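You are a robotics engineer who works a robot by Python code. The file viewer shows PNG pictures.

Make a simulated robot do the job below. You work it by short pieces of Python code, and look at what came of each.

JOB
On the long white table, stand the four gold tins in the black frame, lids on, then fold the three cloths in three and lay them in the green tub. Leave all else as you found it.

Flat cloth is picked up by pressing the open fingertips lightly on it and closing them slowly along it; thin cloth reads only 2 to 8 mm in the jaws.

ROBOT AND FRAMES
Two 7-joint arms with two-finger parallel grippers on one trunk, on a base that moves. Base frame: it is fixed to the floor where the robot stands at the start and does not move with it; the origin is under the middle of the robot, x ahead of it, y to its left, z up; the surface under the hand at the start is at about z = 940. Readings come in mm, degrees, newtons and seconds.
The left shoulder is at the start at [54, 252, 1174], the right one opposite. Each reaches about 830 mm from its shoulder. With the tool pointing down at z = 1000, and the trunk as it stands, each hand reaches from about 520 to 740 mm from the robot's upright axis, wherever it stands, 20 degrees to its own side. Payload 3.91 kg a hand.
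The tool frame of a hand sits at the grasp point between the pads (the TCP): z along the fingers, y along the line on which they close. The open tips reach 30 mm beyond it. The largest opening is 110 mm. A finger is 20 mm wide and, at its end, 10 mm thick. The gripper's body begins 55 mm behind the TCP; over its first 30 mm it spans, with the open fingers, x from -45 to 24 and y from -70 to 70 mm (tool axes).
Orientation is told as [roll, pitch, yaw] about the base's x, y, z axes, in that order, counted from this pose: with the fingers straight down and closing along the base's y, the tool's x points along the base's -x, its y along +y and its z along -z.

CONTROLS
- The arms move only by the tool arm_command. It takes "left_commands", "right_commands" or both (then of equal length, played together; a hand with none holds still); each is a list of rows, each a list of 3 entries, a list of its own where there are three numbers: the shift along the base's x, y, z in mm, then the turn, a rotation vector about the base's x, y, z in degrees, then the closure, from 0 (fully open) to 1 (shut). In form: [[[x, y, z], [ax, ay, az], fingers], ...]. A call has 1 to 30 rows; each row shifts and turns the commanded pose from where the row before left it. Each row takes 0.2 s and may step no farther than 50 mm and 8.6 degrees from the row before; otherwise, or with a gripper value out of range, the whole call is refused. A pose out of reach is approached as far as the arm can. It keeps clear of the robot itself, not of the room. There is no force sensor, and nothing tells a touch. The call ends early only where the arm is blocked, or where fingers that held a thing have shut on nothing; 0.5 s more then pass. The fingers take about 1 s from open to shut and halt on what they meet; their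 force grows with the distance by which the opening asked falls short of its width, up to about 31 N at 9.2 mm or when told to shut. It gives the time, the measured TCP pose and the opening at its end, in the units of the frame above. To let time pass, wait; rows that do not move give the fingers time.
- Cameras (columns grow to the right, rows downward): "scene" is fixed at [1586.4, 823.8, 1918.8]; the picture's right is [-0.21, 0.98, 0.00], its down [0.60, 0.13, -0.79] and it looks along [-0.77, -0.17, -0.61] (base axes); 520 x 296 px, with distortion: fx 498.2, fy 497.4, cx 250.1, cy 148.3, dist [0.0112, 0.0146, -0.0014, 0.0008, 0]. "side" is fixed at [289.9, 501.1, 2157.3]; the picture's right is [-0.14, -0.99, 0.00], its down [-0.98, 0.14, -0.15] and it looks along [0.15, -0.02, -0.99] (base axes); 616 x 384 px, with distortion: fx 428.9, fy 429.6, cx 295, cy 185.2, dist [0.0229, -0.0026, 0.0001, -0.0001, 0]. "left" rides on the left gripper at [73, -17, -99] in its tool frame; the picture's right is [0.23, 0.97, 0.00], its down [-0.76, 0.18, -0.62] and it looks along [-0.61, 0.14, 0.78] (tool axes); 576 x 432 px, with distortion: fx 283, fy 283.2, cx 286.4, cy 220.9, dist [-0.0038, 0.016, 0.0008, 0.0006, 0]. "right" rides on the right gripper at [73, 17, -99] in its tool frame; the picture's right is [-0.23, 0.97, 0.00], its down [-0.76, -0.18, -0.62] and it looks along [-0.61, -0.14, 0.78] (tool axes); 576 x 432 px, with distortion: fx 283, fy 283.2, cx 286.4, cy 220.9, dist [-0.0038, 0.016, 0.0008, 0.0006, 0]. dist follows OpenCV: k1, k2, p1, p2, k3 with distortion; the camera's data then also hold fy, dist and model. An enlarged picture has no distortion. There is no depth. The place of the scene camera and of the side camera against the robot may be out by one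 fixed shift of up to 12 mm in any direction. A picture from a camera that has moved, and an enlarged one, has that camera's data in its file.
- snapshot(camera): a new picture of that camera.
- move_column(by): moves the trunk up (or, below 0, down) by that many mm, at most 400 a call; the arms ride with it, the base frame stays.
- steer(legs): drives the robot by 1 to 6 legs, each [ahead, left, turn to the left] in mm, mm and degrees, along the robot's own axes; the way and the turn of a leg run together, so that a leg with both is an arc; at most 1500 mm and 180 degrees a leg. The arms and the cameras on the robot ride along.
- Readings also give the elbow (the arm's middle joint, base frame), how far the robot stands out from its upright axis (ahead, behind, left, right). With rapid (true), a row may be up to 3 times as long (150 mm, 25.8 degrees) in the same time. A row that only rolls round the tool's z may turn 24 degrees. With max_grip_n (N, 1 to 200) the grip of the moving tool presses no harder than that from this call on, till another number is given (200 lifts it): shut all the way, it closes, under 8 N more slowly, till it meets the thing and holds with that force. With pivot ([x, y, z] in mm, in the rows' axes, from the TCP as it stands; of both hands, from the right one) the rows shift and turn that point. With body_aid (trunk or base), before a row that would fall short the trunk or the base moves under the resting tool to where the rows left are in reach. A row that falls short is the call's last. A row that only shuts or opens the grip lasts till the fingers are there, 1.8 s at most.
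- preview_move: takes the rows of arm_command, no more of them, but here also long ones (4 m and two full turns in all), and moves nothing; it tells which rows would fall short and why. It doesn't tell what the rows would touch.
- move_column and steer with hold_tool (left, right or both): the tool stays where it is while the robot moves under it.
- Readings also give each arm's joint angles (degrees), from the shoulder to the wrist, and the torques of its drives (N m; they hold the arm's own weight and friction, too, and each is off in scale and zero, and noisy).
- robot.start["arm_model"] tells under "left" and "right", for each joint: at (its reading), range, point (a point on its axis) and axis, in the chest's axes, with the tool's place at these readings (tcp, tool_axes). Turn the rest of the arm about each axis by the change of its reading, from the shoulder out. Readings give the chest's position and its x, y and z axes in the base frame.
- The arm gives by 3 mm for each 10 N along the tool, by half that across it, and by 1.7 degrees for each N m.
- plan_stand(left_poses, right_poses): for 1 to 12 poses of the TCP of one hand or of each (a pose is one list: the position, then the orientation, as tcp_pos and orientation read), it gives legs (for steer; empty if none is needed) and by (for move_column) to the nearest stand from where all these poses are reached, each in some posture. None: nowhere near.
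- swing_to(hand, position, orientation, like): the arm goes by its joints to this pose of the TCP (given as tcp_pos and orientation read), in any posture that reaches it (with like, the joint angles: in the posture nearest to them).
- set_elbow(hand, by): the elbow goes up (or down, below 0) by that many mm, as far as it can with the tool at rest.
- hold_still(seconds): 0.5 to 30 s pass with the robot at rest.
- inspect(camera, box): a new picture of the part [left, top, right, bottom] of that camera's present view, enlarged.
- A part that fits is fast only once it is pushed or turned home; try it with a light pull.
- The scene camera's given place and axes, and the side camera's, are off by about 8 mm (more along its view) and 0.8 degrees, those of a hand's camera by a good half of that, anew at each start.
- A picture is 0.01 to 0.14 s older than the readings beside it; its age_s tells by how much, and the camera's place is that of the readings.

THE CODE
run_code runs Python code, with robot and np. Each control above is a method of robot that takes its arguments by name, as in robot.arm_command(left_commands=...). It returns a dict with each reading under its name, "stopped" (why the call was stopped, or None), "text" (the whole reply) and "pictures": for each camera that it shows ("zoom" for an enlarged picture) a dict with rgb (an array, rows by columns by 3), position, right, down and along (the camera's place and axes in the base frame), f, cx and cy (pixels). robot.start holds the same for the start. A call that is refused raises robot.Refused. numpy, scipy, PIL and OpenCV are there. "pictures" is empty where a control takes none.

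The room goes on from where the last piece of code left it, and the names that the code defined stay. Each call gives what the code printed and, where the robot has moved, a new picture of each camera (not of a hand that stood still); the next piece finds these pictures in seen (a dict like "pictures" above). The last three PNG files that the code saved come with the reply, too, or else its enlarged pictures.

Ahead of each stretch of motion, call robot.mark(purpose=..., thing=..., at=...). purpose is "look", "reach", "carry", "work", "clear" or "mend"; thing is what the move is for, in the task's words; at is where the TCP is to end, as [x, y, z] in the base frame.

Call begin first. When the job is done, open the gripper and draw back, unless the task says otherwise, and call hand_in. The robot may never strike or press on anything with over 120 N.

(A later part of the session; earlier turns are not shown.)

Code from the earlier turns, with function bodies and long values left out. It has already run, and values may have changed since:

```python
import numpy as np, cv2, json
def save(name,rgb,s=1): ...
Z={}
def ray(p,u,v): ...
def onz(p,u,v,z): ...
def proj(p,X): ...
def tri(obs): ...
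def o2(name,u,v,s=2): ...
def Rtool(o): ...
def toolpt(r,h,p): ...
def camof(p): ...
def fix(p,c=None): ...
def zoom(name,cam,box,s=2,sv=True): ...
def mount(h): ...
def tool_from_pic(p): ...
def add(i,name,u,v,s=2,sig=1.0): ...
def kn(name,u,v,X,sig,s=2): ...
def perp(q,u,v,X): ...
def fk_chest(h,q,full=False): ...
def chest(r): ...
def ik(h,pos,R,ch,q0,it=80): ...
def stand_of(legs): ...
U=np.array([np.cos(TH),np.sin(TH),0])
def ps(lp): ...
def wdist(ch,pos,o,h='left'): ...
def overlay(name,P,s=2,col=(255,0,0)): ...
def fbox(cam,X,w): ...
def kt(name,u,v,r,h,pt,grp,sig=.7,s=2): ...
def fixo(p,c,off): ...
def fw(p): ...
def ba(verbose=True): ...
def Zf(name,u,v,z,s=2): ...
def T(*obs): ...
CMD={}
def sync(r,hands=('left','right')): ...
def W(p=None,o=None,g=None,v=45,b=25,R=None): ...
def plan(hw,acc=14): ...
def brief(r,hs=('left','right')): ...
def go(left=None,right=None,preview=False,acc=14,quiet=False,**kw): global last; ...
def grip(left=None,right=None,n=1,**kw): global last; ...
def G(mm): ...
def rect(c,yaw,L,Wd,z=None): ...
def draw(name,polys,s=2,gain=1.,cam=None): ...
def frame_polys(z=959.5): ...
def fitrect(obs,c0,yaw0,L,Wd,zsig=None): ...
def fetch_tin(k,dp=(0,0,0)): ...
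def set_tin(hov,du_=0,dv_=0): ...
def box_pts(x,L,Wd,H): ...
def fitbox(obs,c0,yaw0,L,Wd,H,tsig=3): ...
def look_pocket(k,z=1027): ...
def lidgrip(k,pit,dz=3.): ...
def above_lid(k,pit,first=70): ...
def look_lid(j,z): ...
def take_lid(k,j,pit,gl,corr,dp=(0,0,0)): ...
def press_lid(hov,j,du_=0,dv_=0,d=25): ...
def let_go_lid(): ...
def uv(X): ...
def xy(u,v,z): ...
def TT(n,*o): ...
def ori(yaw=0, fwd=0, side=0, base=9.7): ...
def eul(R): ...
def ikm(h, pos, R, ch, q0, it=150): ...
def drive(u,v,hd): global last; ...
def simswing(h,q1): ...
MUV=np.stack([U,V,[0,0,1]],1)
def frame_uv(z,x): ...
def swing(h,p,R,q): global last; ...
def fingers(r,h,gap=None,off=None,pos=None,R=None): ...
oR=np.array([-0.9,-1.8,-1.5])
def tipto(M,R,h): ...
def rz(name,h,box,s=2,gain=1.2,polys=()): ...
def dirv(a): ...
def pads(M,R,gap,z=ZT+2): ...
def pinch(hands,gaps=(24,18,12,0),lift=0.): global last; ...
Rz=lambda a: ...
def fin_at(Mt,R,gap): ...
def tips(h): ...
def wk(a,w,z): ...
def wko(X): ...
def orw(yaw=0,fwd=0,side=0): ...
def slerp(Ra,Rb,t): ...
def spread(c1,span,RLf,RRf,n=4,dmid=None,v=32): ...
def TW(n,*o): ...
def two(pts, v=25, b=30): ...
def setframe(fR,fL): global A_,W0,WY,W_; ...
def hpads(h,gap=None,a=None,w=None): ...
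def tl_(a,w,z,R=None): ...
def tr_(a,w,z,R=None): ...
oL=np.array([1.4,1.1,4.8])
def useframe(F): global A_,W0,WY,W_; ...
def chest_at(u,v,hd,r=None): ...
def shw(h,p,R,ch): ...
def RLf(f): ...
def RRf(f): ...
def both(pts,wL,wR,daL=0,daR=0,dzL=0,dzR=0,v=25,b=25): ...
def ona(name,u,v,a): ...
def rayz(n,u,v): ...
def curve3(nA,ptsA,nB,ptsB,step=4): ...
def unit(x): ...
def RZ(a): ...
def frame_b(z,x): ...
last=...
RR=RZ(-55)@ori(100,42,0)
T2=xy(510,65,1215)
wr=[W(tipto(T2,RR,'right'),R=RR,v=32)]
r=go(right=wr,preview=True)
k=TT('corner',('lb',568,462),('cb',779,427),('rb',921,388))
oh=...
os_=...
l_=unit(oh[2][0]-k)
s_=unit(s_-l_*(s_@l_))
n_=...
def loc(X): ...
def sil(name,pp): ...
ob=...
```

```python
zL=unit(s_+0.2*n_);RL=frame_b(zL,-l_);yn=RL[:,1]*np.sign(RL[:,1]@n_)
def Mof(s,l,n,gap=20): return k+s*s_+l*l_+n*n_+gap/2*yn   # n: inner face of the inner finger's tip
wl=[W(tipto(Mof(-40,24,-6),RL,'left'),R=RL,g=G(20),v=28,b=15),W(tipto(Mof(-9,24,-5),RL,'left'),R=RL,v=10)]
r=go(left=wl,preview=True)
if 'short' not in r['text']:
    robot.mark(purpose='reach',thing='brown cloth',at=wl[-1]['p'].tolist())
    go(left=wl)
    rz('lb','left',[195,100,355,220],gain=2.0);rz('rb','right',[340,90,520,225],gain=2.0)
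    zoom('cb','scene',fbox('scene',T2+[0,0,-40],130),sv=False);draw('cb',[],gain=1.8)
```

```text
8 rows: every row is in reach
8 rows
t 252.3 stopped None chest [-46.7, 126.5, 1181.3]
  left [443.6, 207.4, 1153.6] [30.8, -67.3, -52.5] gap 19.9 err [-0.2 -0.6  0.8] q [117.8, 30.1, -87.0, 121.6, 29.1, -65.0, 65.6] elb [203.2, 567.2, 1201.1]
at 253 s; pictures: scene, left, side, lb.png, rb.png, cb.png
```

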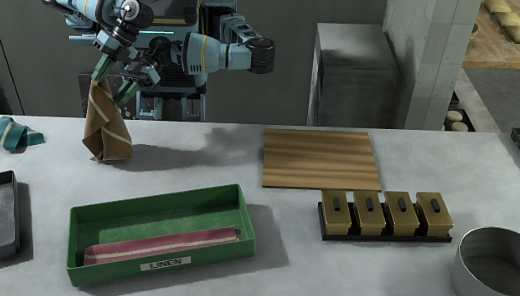

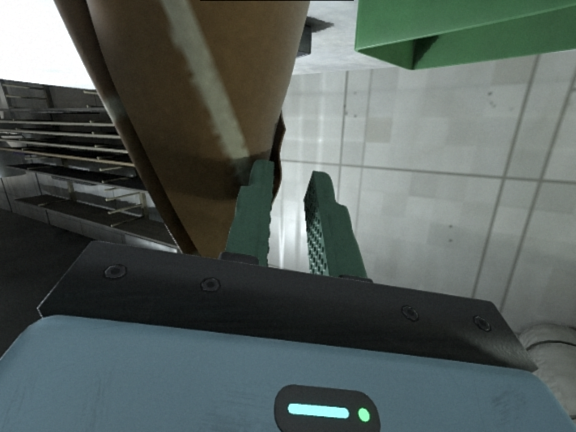

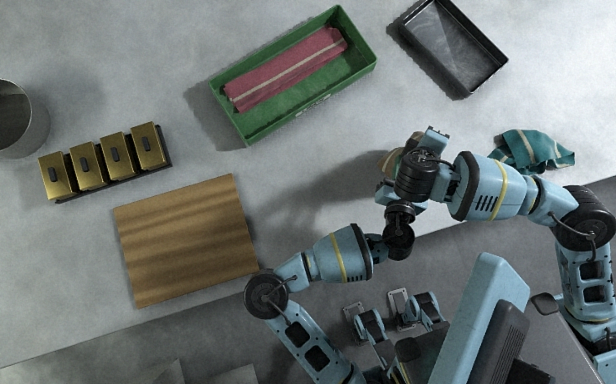

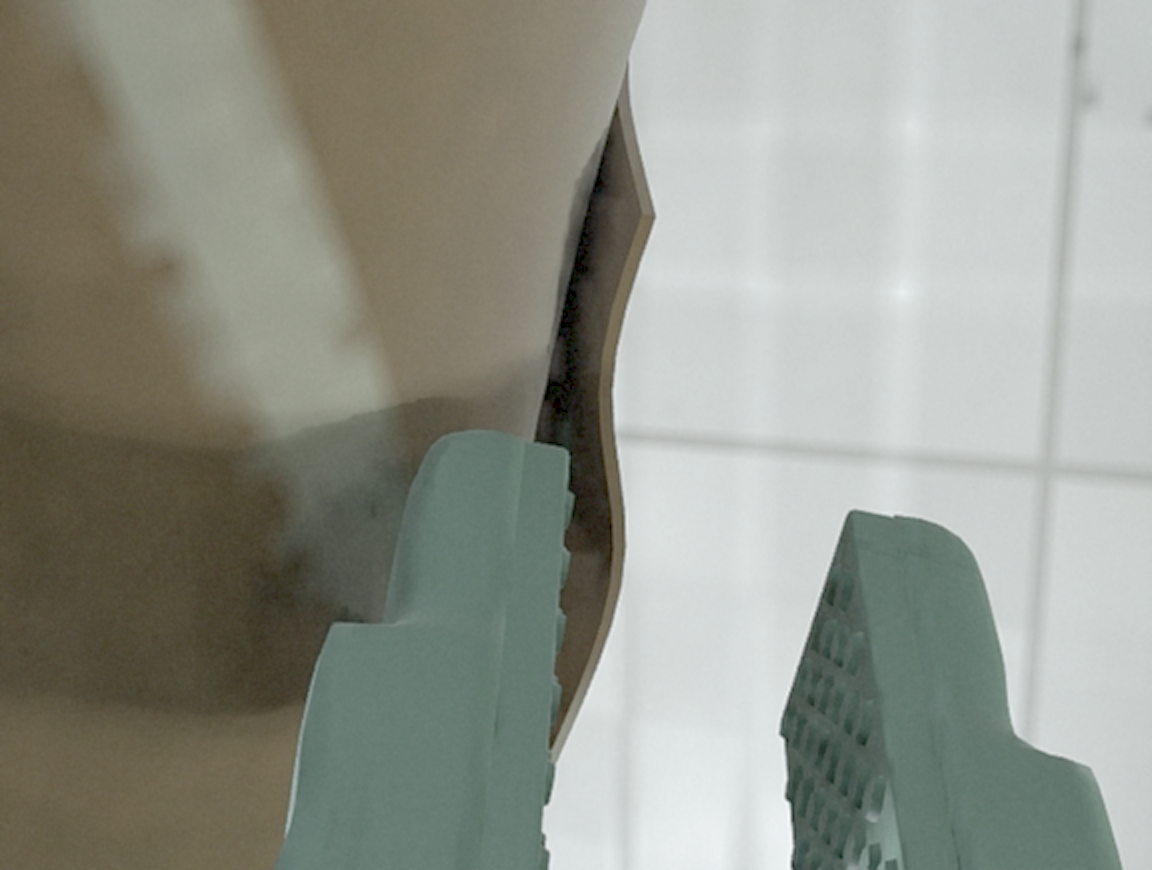

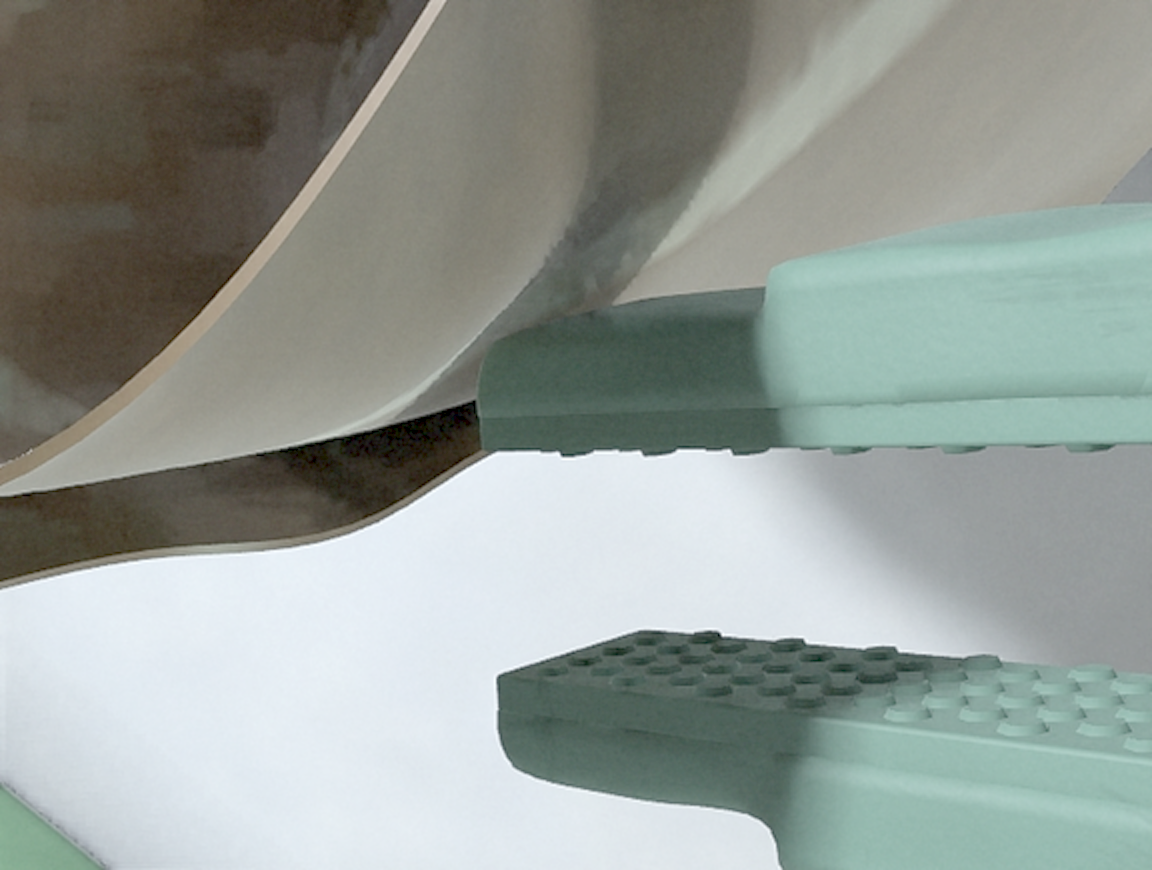

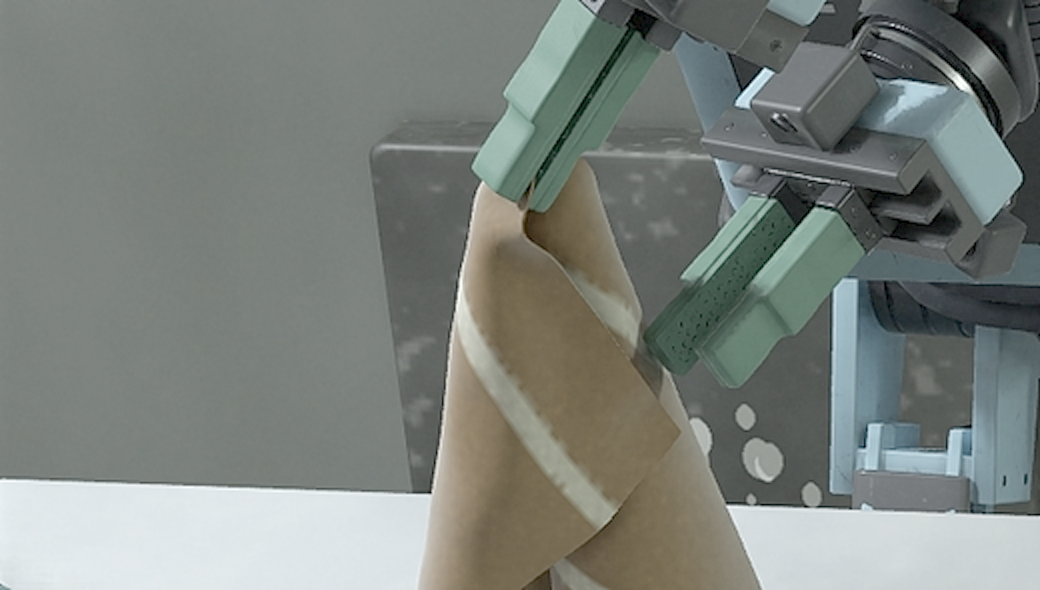

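```python
oh=curve3('lb',[(648,215),(625,280),(607,360),(604,430),(615,510),(618,570),(598,660)],'cb',[(682,436),(660,402),(640,372),(620,343),(600,316),(575,280)])
tl=np.array(last['left_tcp_pos'])-oL;Rl=Rtool(last['left_orientation']);tl=tl+30*Rl[:,2]
print([((x[0]-tl)@Rl).round(1).tolist() for x in oh], 'yn',Rl[:,1]@yn)
print(proj(fw(Z['lb']),np.array([tl+Rl@np.array(p) for p in([9,-10,0],[9,10,0],[-9,10,0])]))*2)
```

```text
(648, 215) [([499.2, 109.0, 1110.6], [680.0, 433.0], 0.7)]
(625, 280) [([498.9, 106.8, 1115.8], [671.0, 419.0], 0.1)]
(607, 360) [([499.6, 104.7, 1121.9], [662.0, 406.0], 0.0)]
(604, 430) [([501.3, 103.6, 1127.5], [656.0, 396.0], 0.1)]
(615, 510) [([504.5, 102.9, 1134.1], [649.0, 386.0], 0.3)]
(618, 570) [([506.6, 101.9, 1139.6], [643.0, 376.0], 0.1)]
(598, 660) [([508.0, 99.3, 1147.7], [631.0, 359.0], 0.3)]
[[23.3, -8.4, 15.3], [17.8, -9.3, 14.4], [11.3, -9.4, 13.9], [5.5, -8.4, 14.0], [-1.4, -5.9, 14.8], [-7.2, -4.5, 15.1], [-15.8, -4.2, 14.7]] yn 0.9999950063404722
[[588.  467.7]
 [852.3 522.9]
 [788.2 719.6]]
at 253 s; pictures: none, as the robot has not moved
```

```python
p0=CMD['left'][0].copy();R=CMD['left'][1]
wl=[W(p0+R@[-7,-1.5,9],v=9,b=4),W(p0+R@[-7,-1.5,22],v=9,b=5),W(p0+R@[2,2,37],v=9)]
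robot.mark(purpose='reach',thing='brown cloth',at=wl[-1]['p'].tolist())
go(left=wl)
rz('lb','left',[195,120,375,255],gain=2.0);rz('rb','right',[320,90,500,225],gain=2.0)
zoom('cb','scene',fbox('scene',T2+[0,0,-70],90),sv=False);draw('cb',[],gain=1.8)
```

```text
5 rows
t 254.5 stopped None chest [-46.8, 126.4, 1181.3]
  left [477.0, 198.7, 1139.4] [30.8, -67.2, -52.5] gap 19.9 err [0.  0.1 0.3] q [115.5, 26.9, -87.6, 114.2, 27.3, -61.0, 63.8] elb [214.0, 551.9, 1188.9]
at 257 s; pictures: scene, left, side, lb.png, rb.png, cb.png
```

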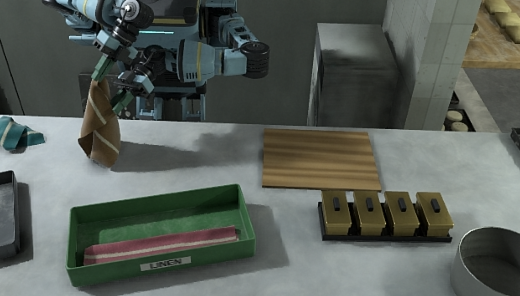

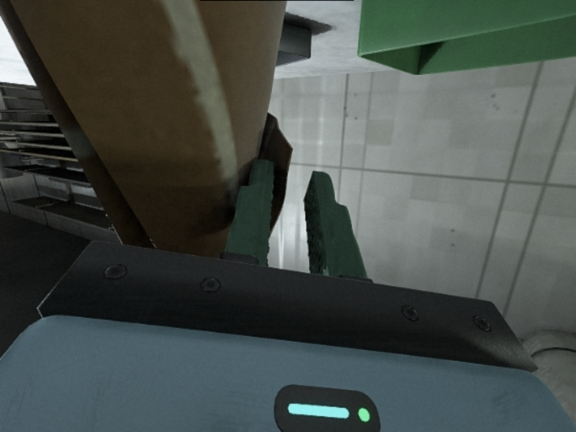

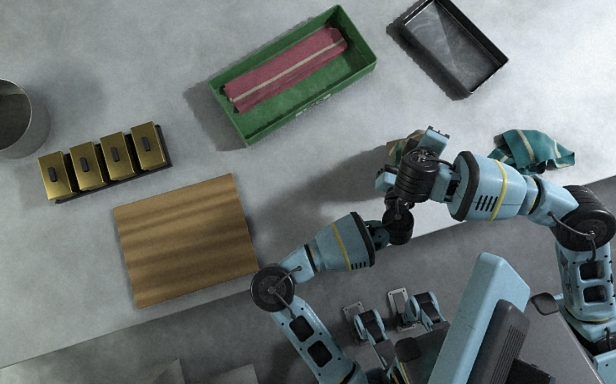

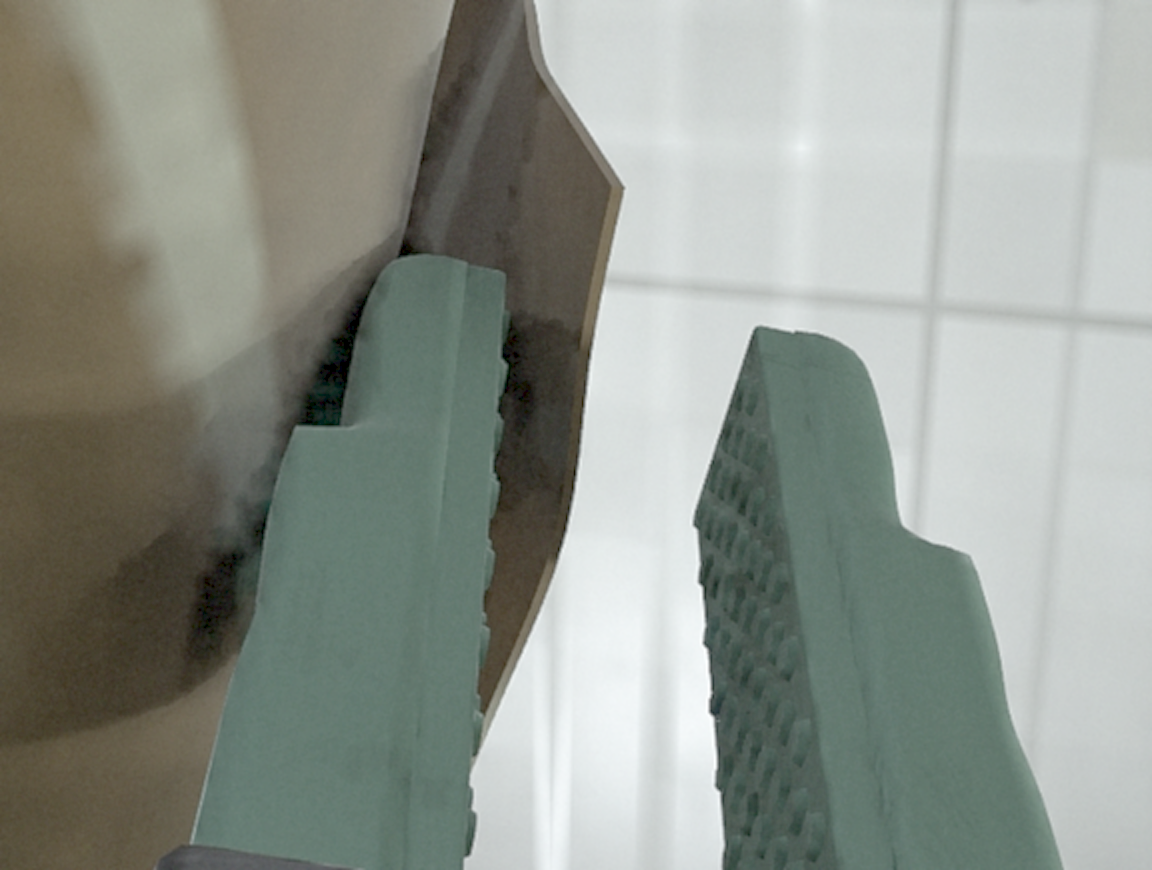

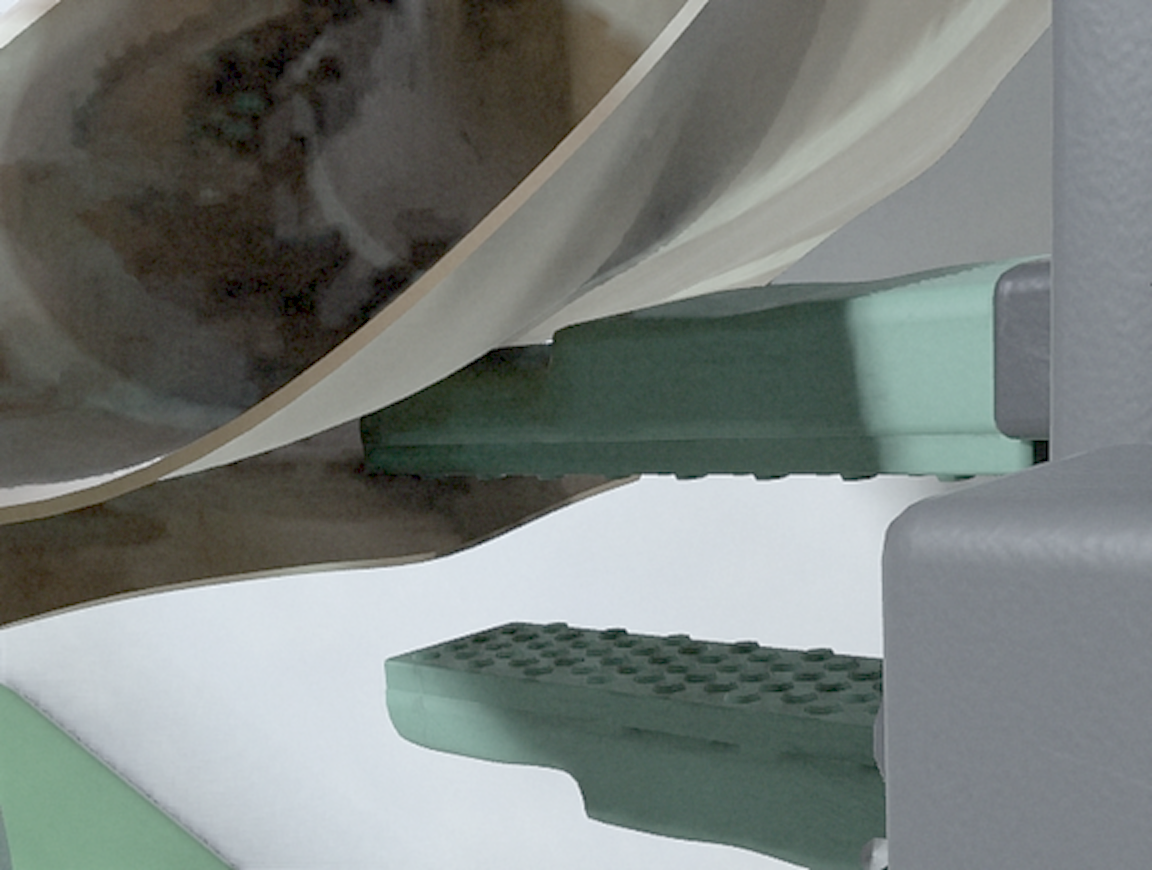

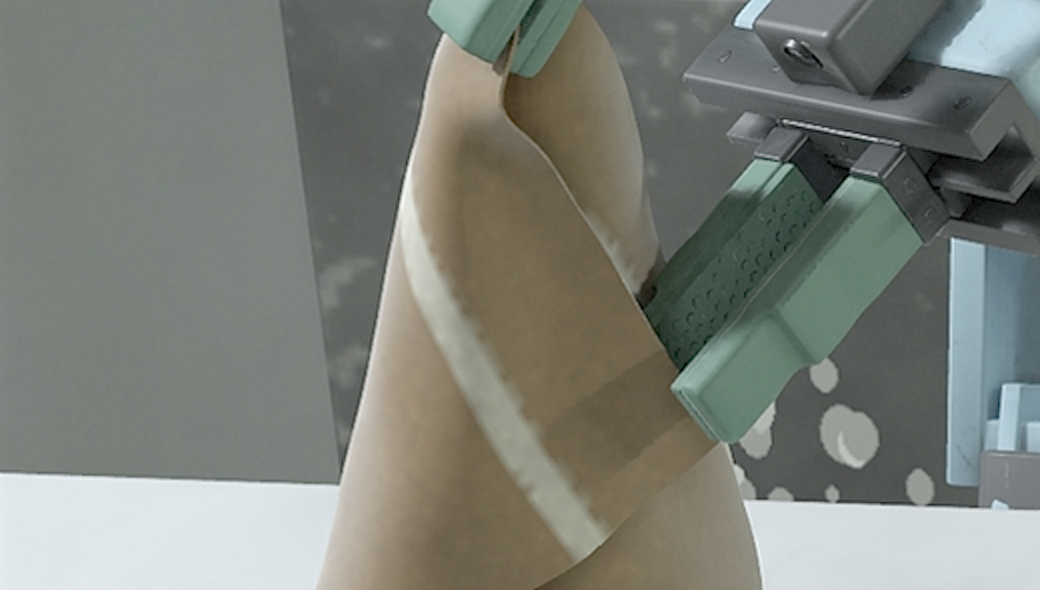

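```python
def intool(h,X):
    R=Rtool(last[h+'_orientation']);t=np.array(last[h+'_tcp_pos'])-(oL if h=='left' else oR)+30*R[:,2];return ((X-t)@R).round(1)
X,e=T(('lb',620,187),('cb',724,443));print(intool('left',X),e)
oh=curve3('lb',[(600,270),(585,350),(575,470),(555,565)],'cb',[(724,443),(675,370),(640,310),(610,260)])
print([intool('left',x[0]).tolist() for x in oh])
```

```text
[ 24.1  -5.1 -10.2] [1.0, 1.0]
(600, 270) [([512.0, 107.2, 1111.5], [708.0, 420.0], 0.3)]
(585, 350) [([513.1, 105.2, 1118.1], [695.0, 400.0], 0.0)]
(575, 470) [([516.1, 103.0, 1128.2], [677.0, 373.0], 0.3)]
(555, 565) [([517.2, 100.5, 1136.9], [661.0, 346.0], 0.2)]
[[16.9, -5.3, -10.8], [10.0, -5.0, -11.1], [-0.7, -3.3, -10.9], [-9.7, -3.0, -11.9]]
at 257 s; pictures: none, as the robot has not moved
```

```python
p0=CMD['left'][0].copy();R=CMD['left'][1]
wl=[W(p0+R@[4,1,13],v=8)]
robot.mark(purpose='reach',thing='brown cloth',at=wl[-1]['p'].tolist())
go(left=wl);grip(left=1.)
rz('lb','left',[195,120,375,255],gain=2.0)
zoom('cb','scene',fbox('scene',T2+[0,0,-70],90),sv=False);draw('cb',[],gain=1.8)
```

```text
2 rows
t 257.5 stopped None chest [-47.0, 126.5, 1182.0]
  left [487.5, 196.7, 1131.6] [30.7, -67.2, -52.4] gap 19.9 err [-0.5  0.1  0.3] q [115.0, 26.0, -88.8, 111.8, 26.3, -59.2, 64.1] elb [216.1, 547.8, 1186.9]
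t 258.2 stopped None chest [-47.1, 126.4, 1182.0]
  left [487.4, 196.7, 1131.9] [30.7, -67.2, -52.4] gap 1.8 err [-0.6  0.1  0.6] q [115.1, 26.0, -88.8, 111.8, 26.3, -59.2, 64.1] elb [216.1, 547.8, 1186.9]
at 260 s; pictures: scene, left, side, lb.png, cb.png
```

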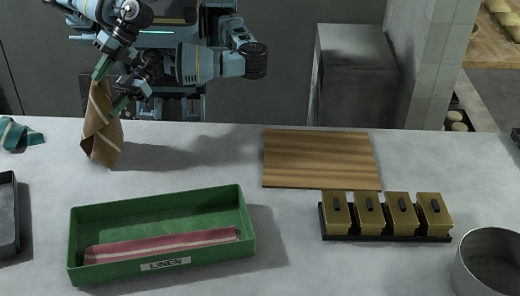

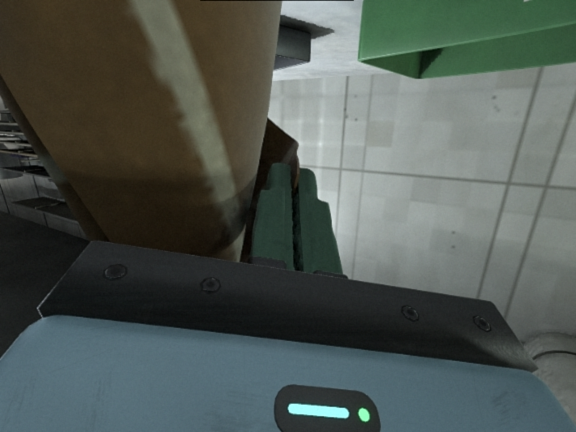

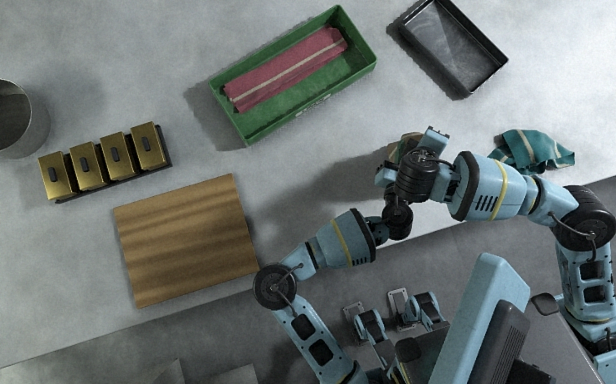

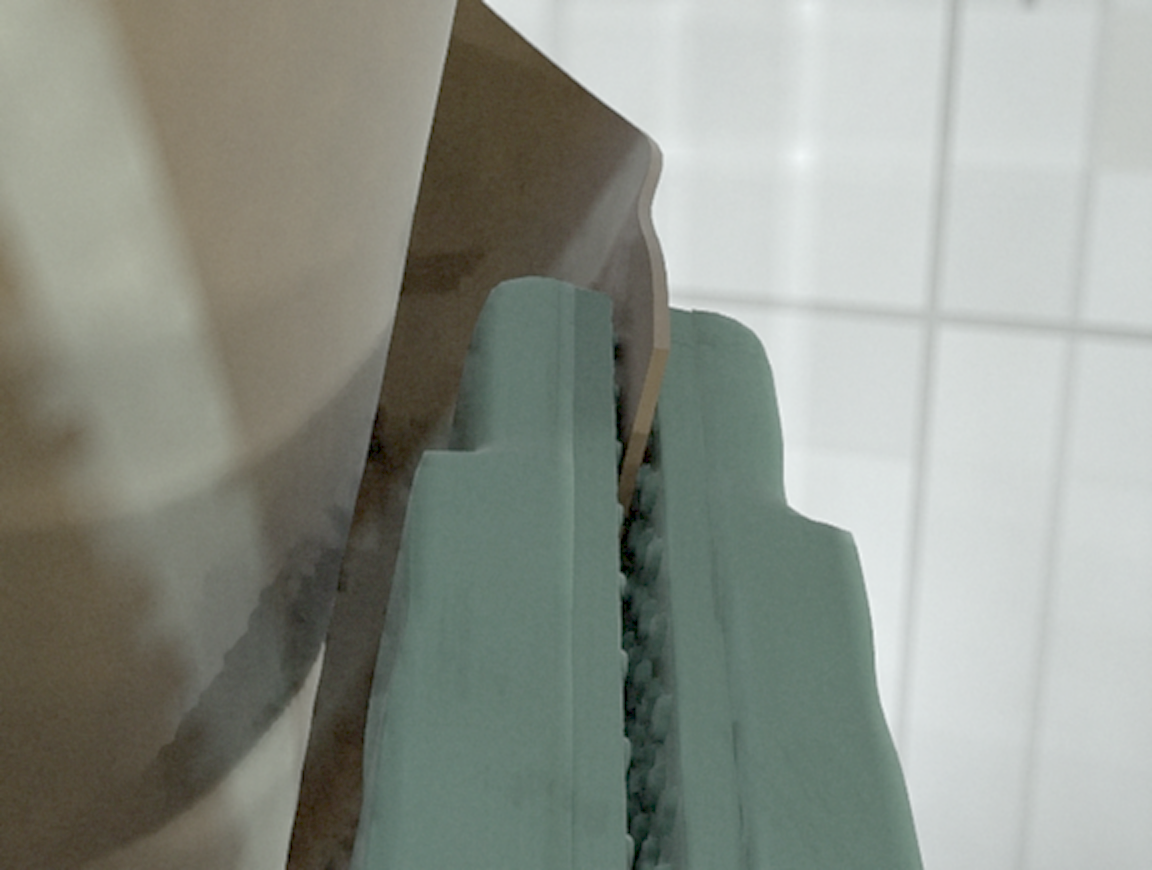

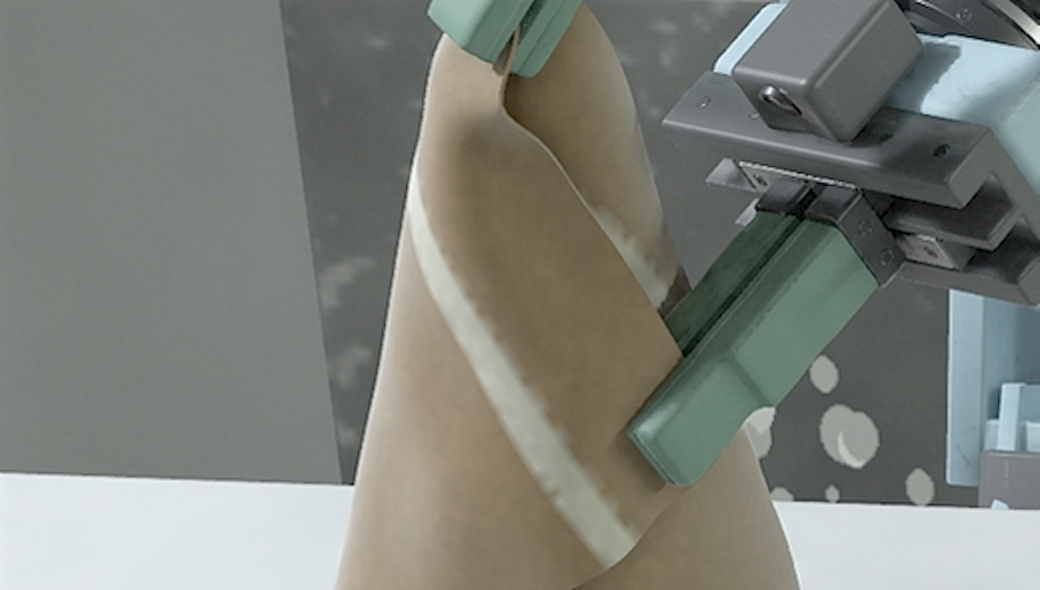

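```python
from scipy.spatial import cKDTree
def boxpts(lo,hi,st=10):
    ax=[np.linspace(a,b,max(2,int(np.ceil((b-a)/st))+1)) for a,b in zip(lo,hi)];g=np.stack(np.meshgrid(*ax),-1).reshape(-1,3)
    return g[((g==lo)|(g==hi)).any(1)]
def hand_cloud(h):
    sy=-17 if h=='left' else 17
    c=[boxpts([-10,-17,-85],[10,17,0]),boxpts([-24,-70,-140],[24,70,-85]),boxpts([-50,-16,-135],[-24,16,-90]),boxpts([62,sy-20,-165],[105,sy+20,-118]),boxpts([30,sy-8,-175],[70,sy+8,-150])]
    t=np.radians(np.arange(0,360,15));c+= [np.c_[48*np.cos(t),48*np.sin(t),np.full(len(t),z)] for z in np.arange(-265,-139,12)]
    return np.concatenate(c)+[0,0,30]
HC={h:hand_cloud(h) for h in('left','right')}
def clearance(left=None,right=None):
    hw={h:w for h,w in(('left',left),('right',right)) if w};rows,PO=plan(hw);N=len(next(iter(PO.values())));out=[];zs=[]
    for i in range(N):
        cl={}
        for h in HC:
            p,R=(PO[h][i][:2] if h in PO else CMD[h][:2]);cl[h]=HC[h]@R.T+p
        out.append(int(cKDTree(cl['left']).query(cl['right'])[0].min()));zs.append(int(min(c[:,2].min() for c in cl.values())))
    gd=[int(np.linalg.norm((PO['left'][i][0]+20*PO['left'][i][1][:,2] if 'left' in PO else CMD['left'][0]+20*CMD['left'][1][:,2])-oL-(PO['right'][i][0]+20*PO['right'][i][1][:,2] if 'right' in PO else CMD['right'][0]+20*CMD['right'][1][:,2])+oR)) for i in range(N)]
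    print('clear',out,'\nzmin',min(zs),'grip dist',gd)
def gto(Gc,R,h): return tipto(np.array(Gc)+10*R[:,2],R,h)      # grip centre 10 mm behind the tips
def gc(h): return tips(h)-10*CMD[h][1][:,2]
print(uv(gc('left')),uv(gc('right')))
hd=MUV@unit([0,0.55,0.83])
RR1=frame_uv([0.45,0.1,-0.89],[0,-1,0]);RL1=frame_uv([0.62,-0.45,-0.64],[0,0.8,-0.6])
RR2=frame_b(MUV@[0.35,0.78,-0.52],-hd);RL2=frame_uv([0.5,0.05,-0.86],[0,1,0])
GR2=xy(490,45,1115)
wr=[W(gto(xy(497,40,1180),RR1,'right'),R=RR1,v=40,b=20),W(gto(GR2,RR2,'right'),R=RR2,v=40)]
wl=[W(gto(xy(505,118,1155),RL1,'left'),R=RL1,v=40,b=20),W(gto(GR2+82*hd,RL2,'left'),R=RL2,v=40)]
clearance(wl,wr);r=go(left=wl,right=wr,preview=True)
```

```text
[ 529.   101.4 1119.8] [ 506.2   70.5 1222.4]
clear [13, 10, 5, 4, 3, 14, 23, 23, 26, 30, 26, 24, 24, 27, 32, 40, 48, 54, 57] 
zmin 1056 grip dist [109, 106, 101, 94, 88, 84, 81, 79, 80, 80, 74, 69, 65, 64, 66, 69, 75, 79, 82]
18 rows: every row is in reach
at 260 s; pictures: scene, side
```

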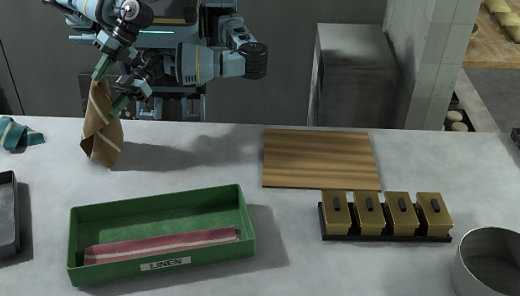

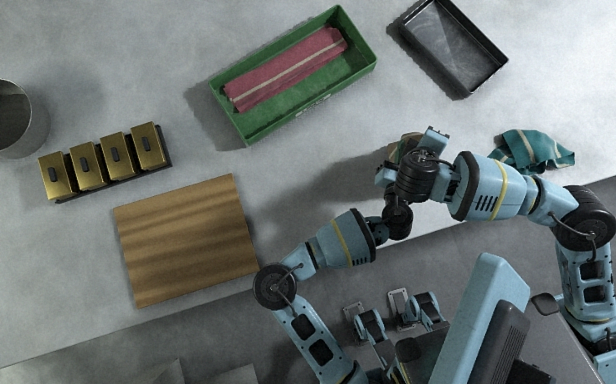

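```python
RL0=CMD['left'][1].copy();GL0=gc('left')
RRa=frame_uv([0.48,-0.08,-0.87],[-0.2,-1,0])
wr=[W(gto(xy(503,52,1208),RRa,'right'),R=RRa,v=40,b=20),W(gto(xy(495,28,1165),frame_uv([0.45,0.35,-0.82],[0,-1,-0.3]),'right'),R=frame_uv([0.45,0.35,-0.82],[0,-1,-0.3]),v=42,b=20),W(gto(GR2,RR2,'right'),R=RR2,v=40)]
wl=[W(gto(GL0+xy(-3,4,0),RL0,'left'),R=RL0,v=40,b=20),W(gto(xy(510,120,1160),RL1,'left'),R=RL1,v=42,b=20),W(gto(GR2+96*hd,RL2,'left'),R=RL2,v=40)]
clearance(wl,wr);r=go(left=wl,right=wr,preview=True)
```

```text
clear [13, 14, 15, 20, 25, 32, 43, 53, 56, 52, 51, 54, 61, 57, 54, 54, 58, 64, 69, 71] 
zmin 1056 grip dist [109, 109, 108, 107, 106, 105, 105, 102, 94, 88, 86, 88, 91, 86, 82, 81, 83, 88, 93, 96]
19 rows: every row is in reach
at 260 s; pictures: scene, side
```

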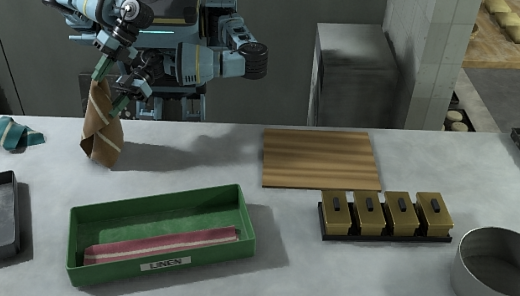

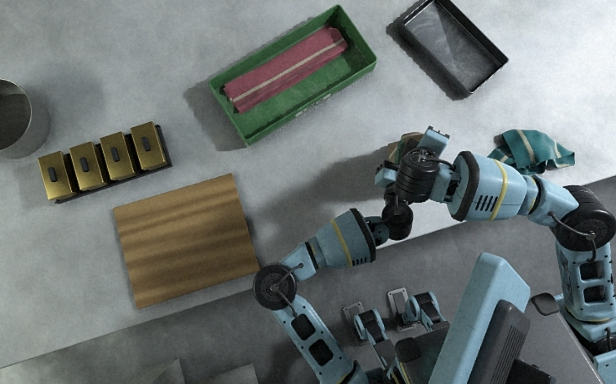

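```python
wr[0]['p']=gto(xy(503,52,1202),RRa,'right')
robot.mark(purpose='carry',thing='brown cloth',at=wl[-1]['p'].tolist())
go(left=wl,right=wr)
C=GR2+40*hd
zoom('cb','scene',fbox('scene',C+[0,0,-50],150),sv=False);draw('cb',[],gain=1.6)
rz('rb','right',[150,30,450,255],gain=1.8);zoom('sb','side',fbox('side',C,150),sv=False);draw('sb',[],gain=1.6)
```

```text
19 rows
t 264.1 stopped None chest [-47.3, 126.4, 1182.5]
  left [458.2, 177.0, 1216.8] [30.2, 2.4, -78.7] gap 1.8 err [ 0.  -0.6 -0.3] q [146.4, 3.4, -98.0, 78.6, 94.1, -85.8, -15.1] elb [207.1, 415.1, 1356.0]
  right [469.6, 108.9, 1126.1] [-20.5, -56.6, 99.6] gap 1.8 err [-0.6  0.3  2.2] q [115.4, 51.3, -84.8, 108.2, 105.8, -38.2, -26.9] elb [280.9, -318.0, 1188.0]
at 264 s; pictures: scene, right, left, side, cb.png, rb.png, sb.png
```

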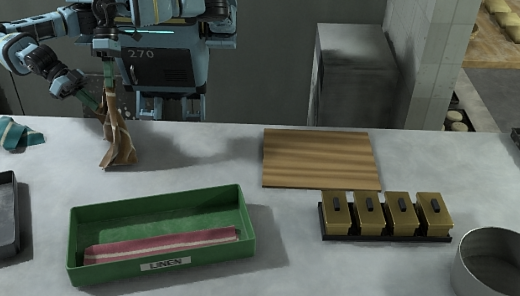

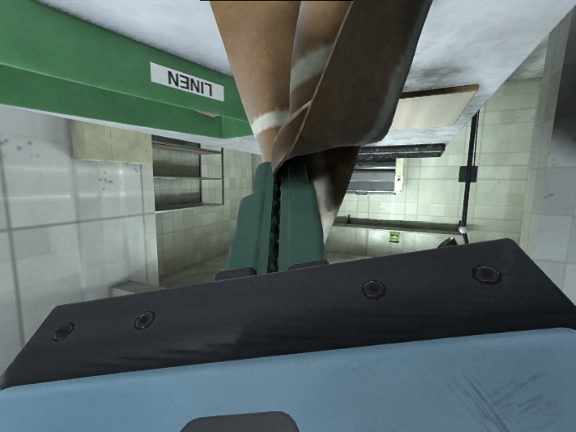

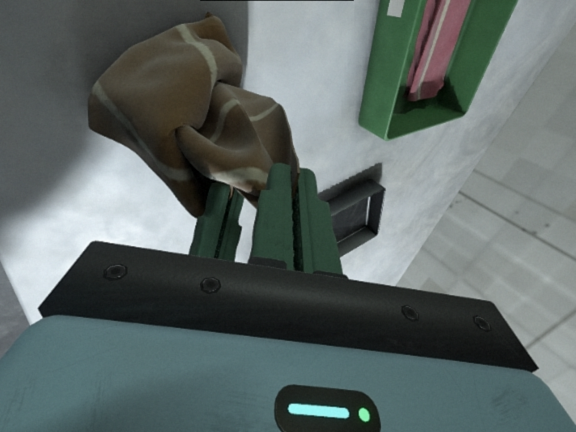

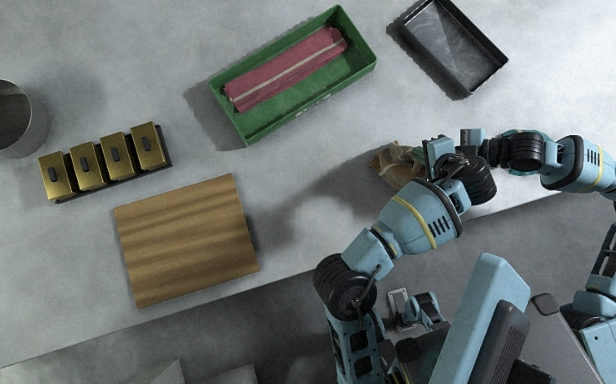

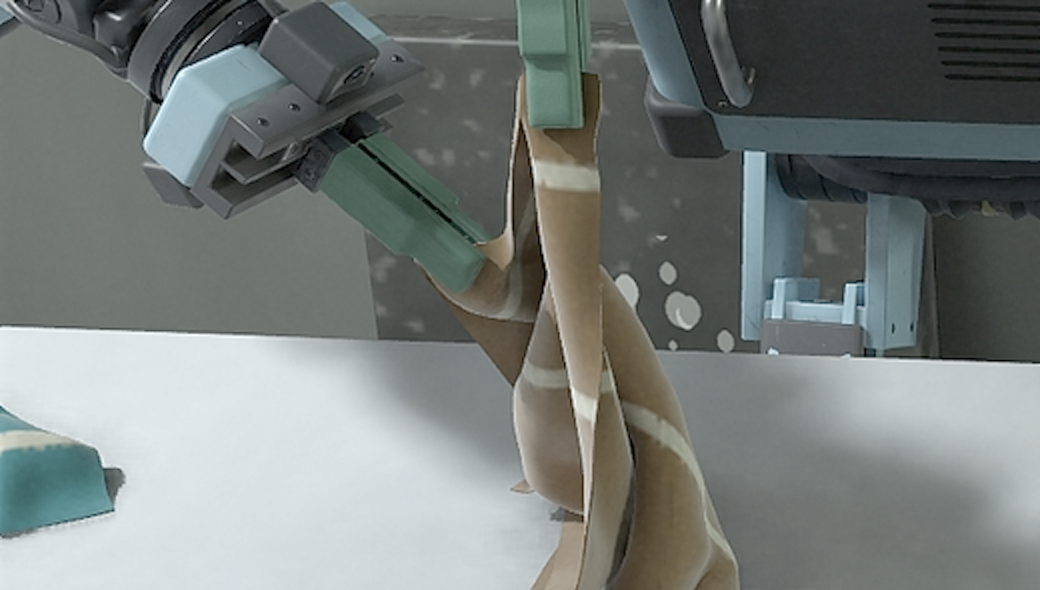

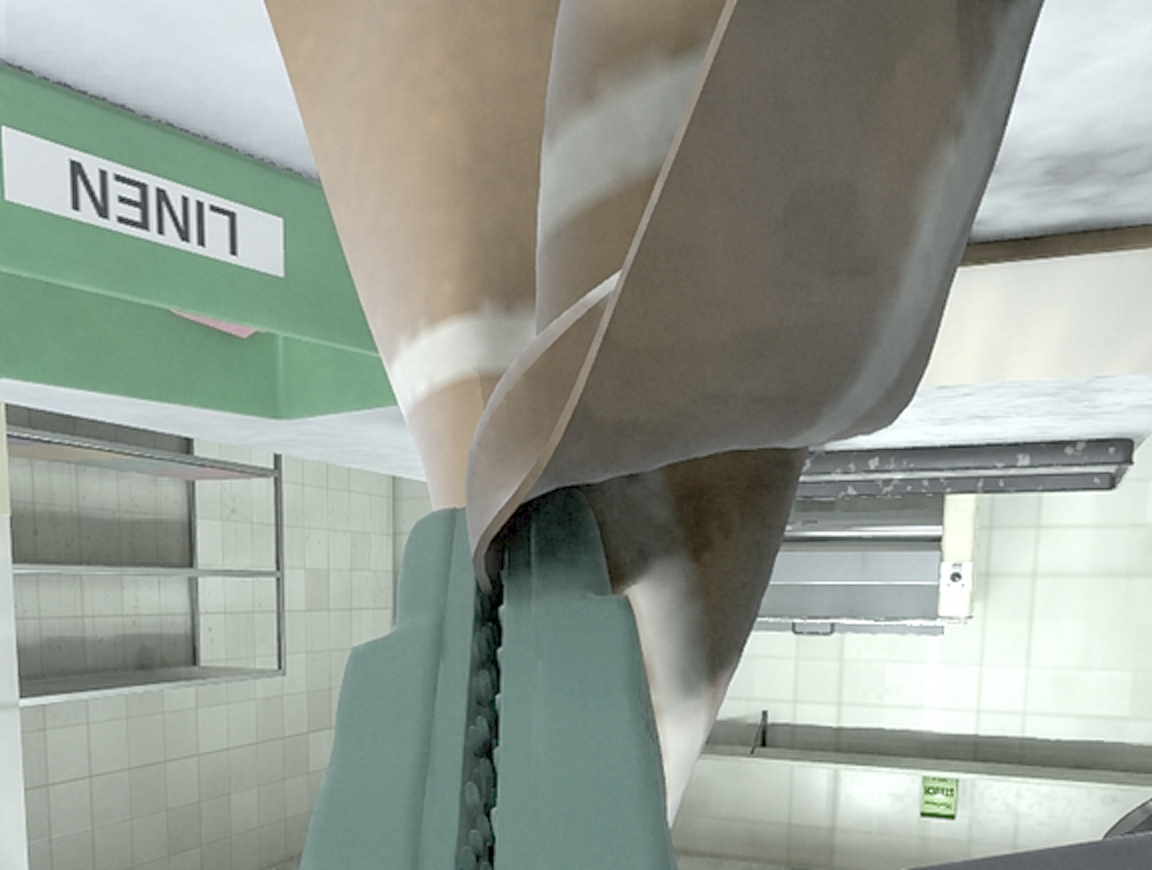

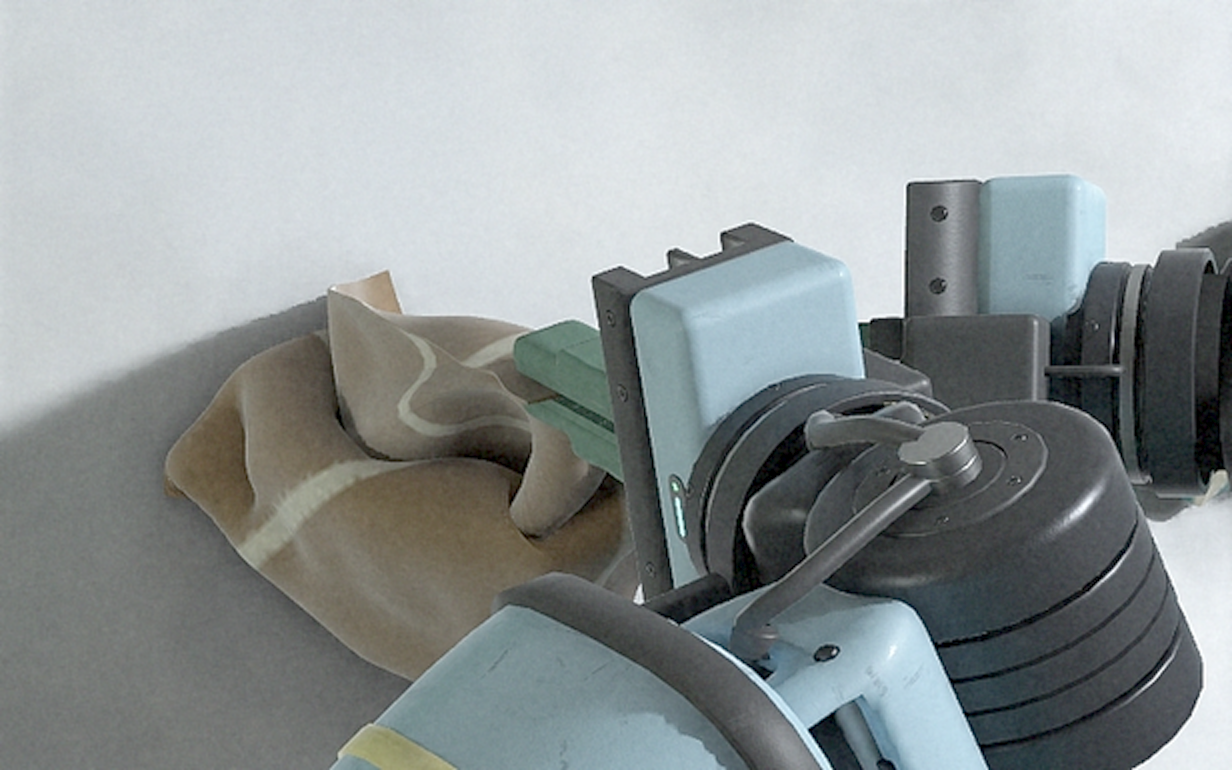

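```python
robot.mark(purpose='work',thing='brown cloth',at=(CMD['left'][0]+75*hd).tolist())
last=robot.arm_command(right_commands=[[[0,0,0],[0,0,0],1.0]],max_grip_n=2);brief(last)
go(left=[W(CMD['left'][0]+75*hd,v=14)]);brief(last,['right'])
zoom('cb','scene',fbox('scene',C+[0,0,0],150),sv=False);draw('cb',[],gain=1.6)
rz('rb','right',[150,30,450,255],gain=1.8)
```

```text
t 264.9 stopped None chest [-47.2, 126.4, 1182.5]
  left [458.1, 177.1, 1217.8] [30.3, 2.4, -78.7] gap 1.8 err [-0.1 -0.5  0.7] q [146.4, 3.3, -97.9, 78.4, 94.1, -85.9, -15.1] elb [207.1, 415.1, 1356.0]
  right [469.2, 108.9, 1124.4] [-20.5, -56.3, 99.6] gap 2.1 err [-1.   0.3  0.5] q [115.5, 51.2, -85.0, 108.3, 105.5, -38.4, -26.8] elb [281.9, -317.0, 1188.0]
6 rows
t 266.7 stopped None chest [-47.9, 126.5, 1183.9]
  left [451.2, 217.4, 1278.5] [30.2, 2.5, -78.9] gap 1.8 err [ 0.  -1.  -1.1] q [150.3, 8.2, -95.2, 76.7, 97.1, -90.4, -22.0] elb [187.0, 440.0, 1378.0]
t 266.7 stopped None chest [-47.9, 126.5, 1183.9]
  right [469.2, 109.9, 1127.5] [-20.7, -56.8, 100.0] gap 2.1 err [-1.   1.3  3.6] q [115.1, 51.1, -84.7, 108.0, 106.1, -38.1, -27.4] elb [280.9, -317.0, 1188.9]
at 268 s; pictures: scene, left, side, cb.png, rb.png
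```

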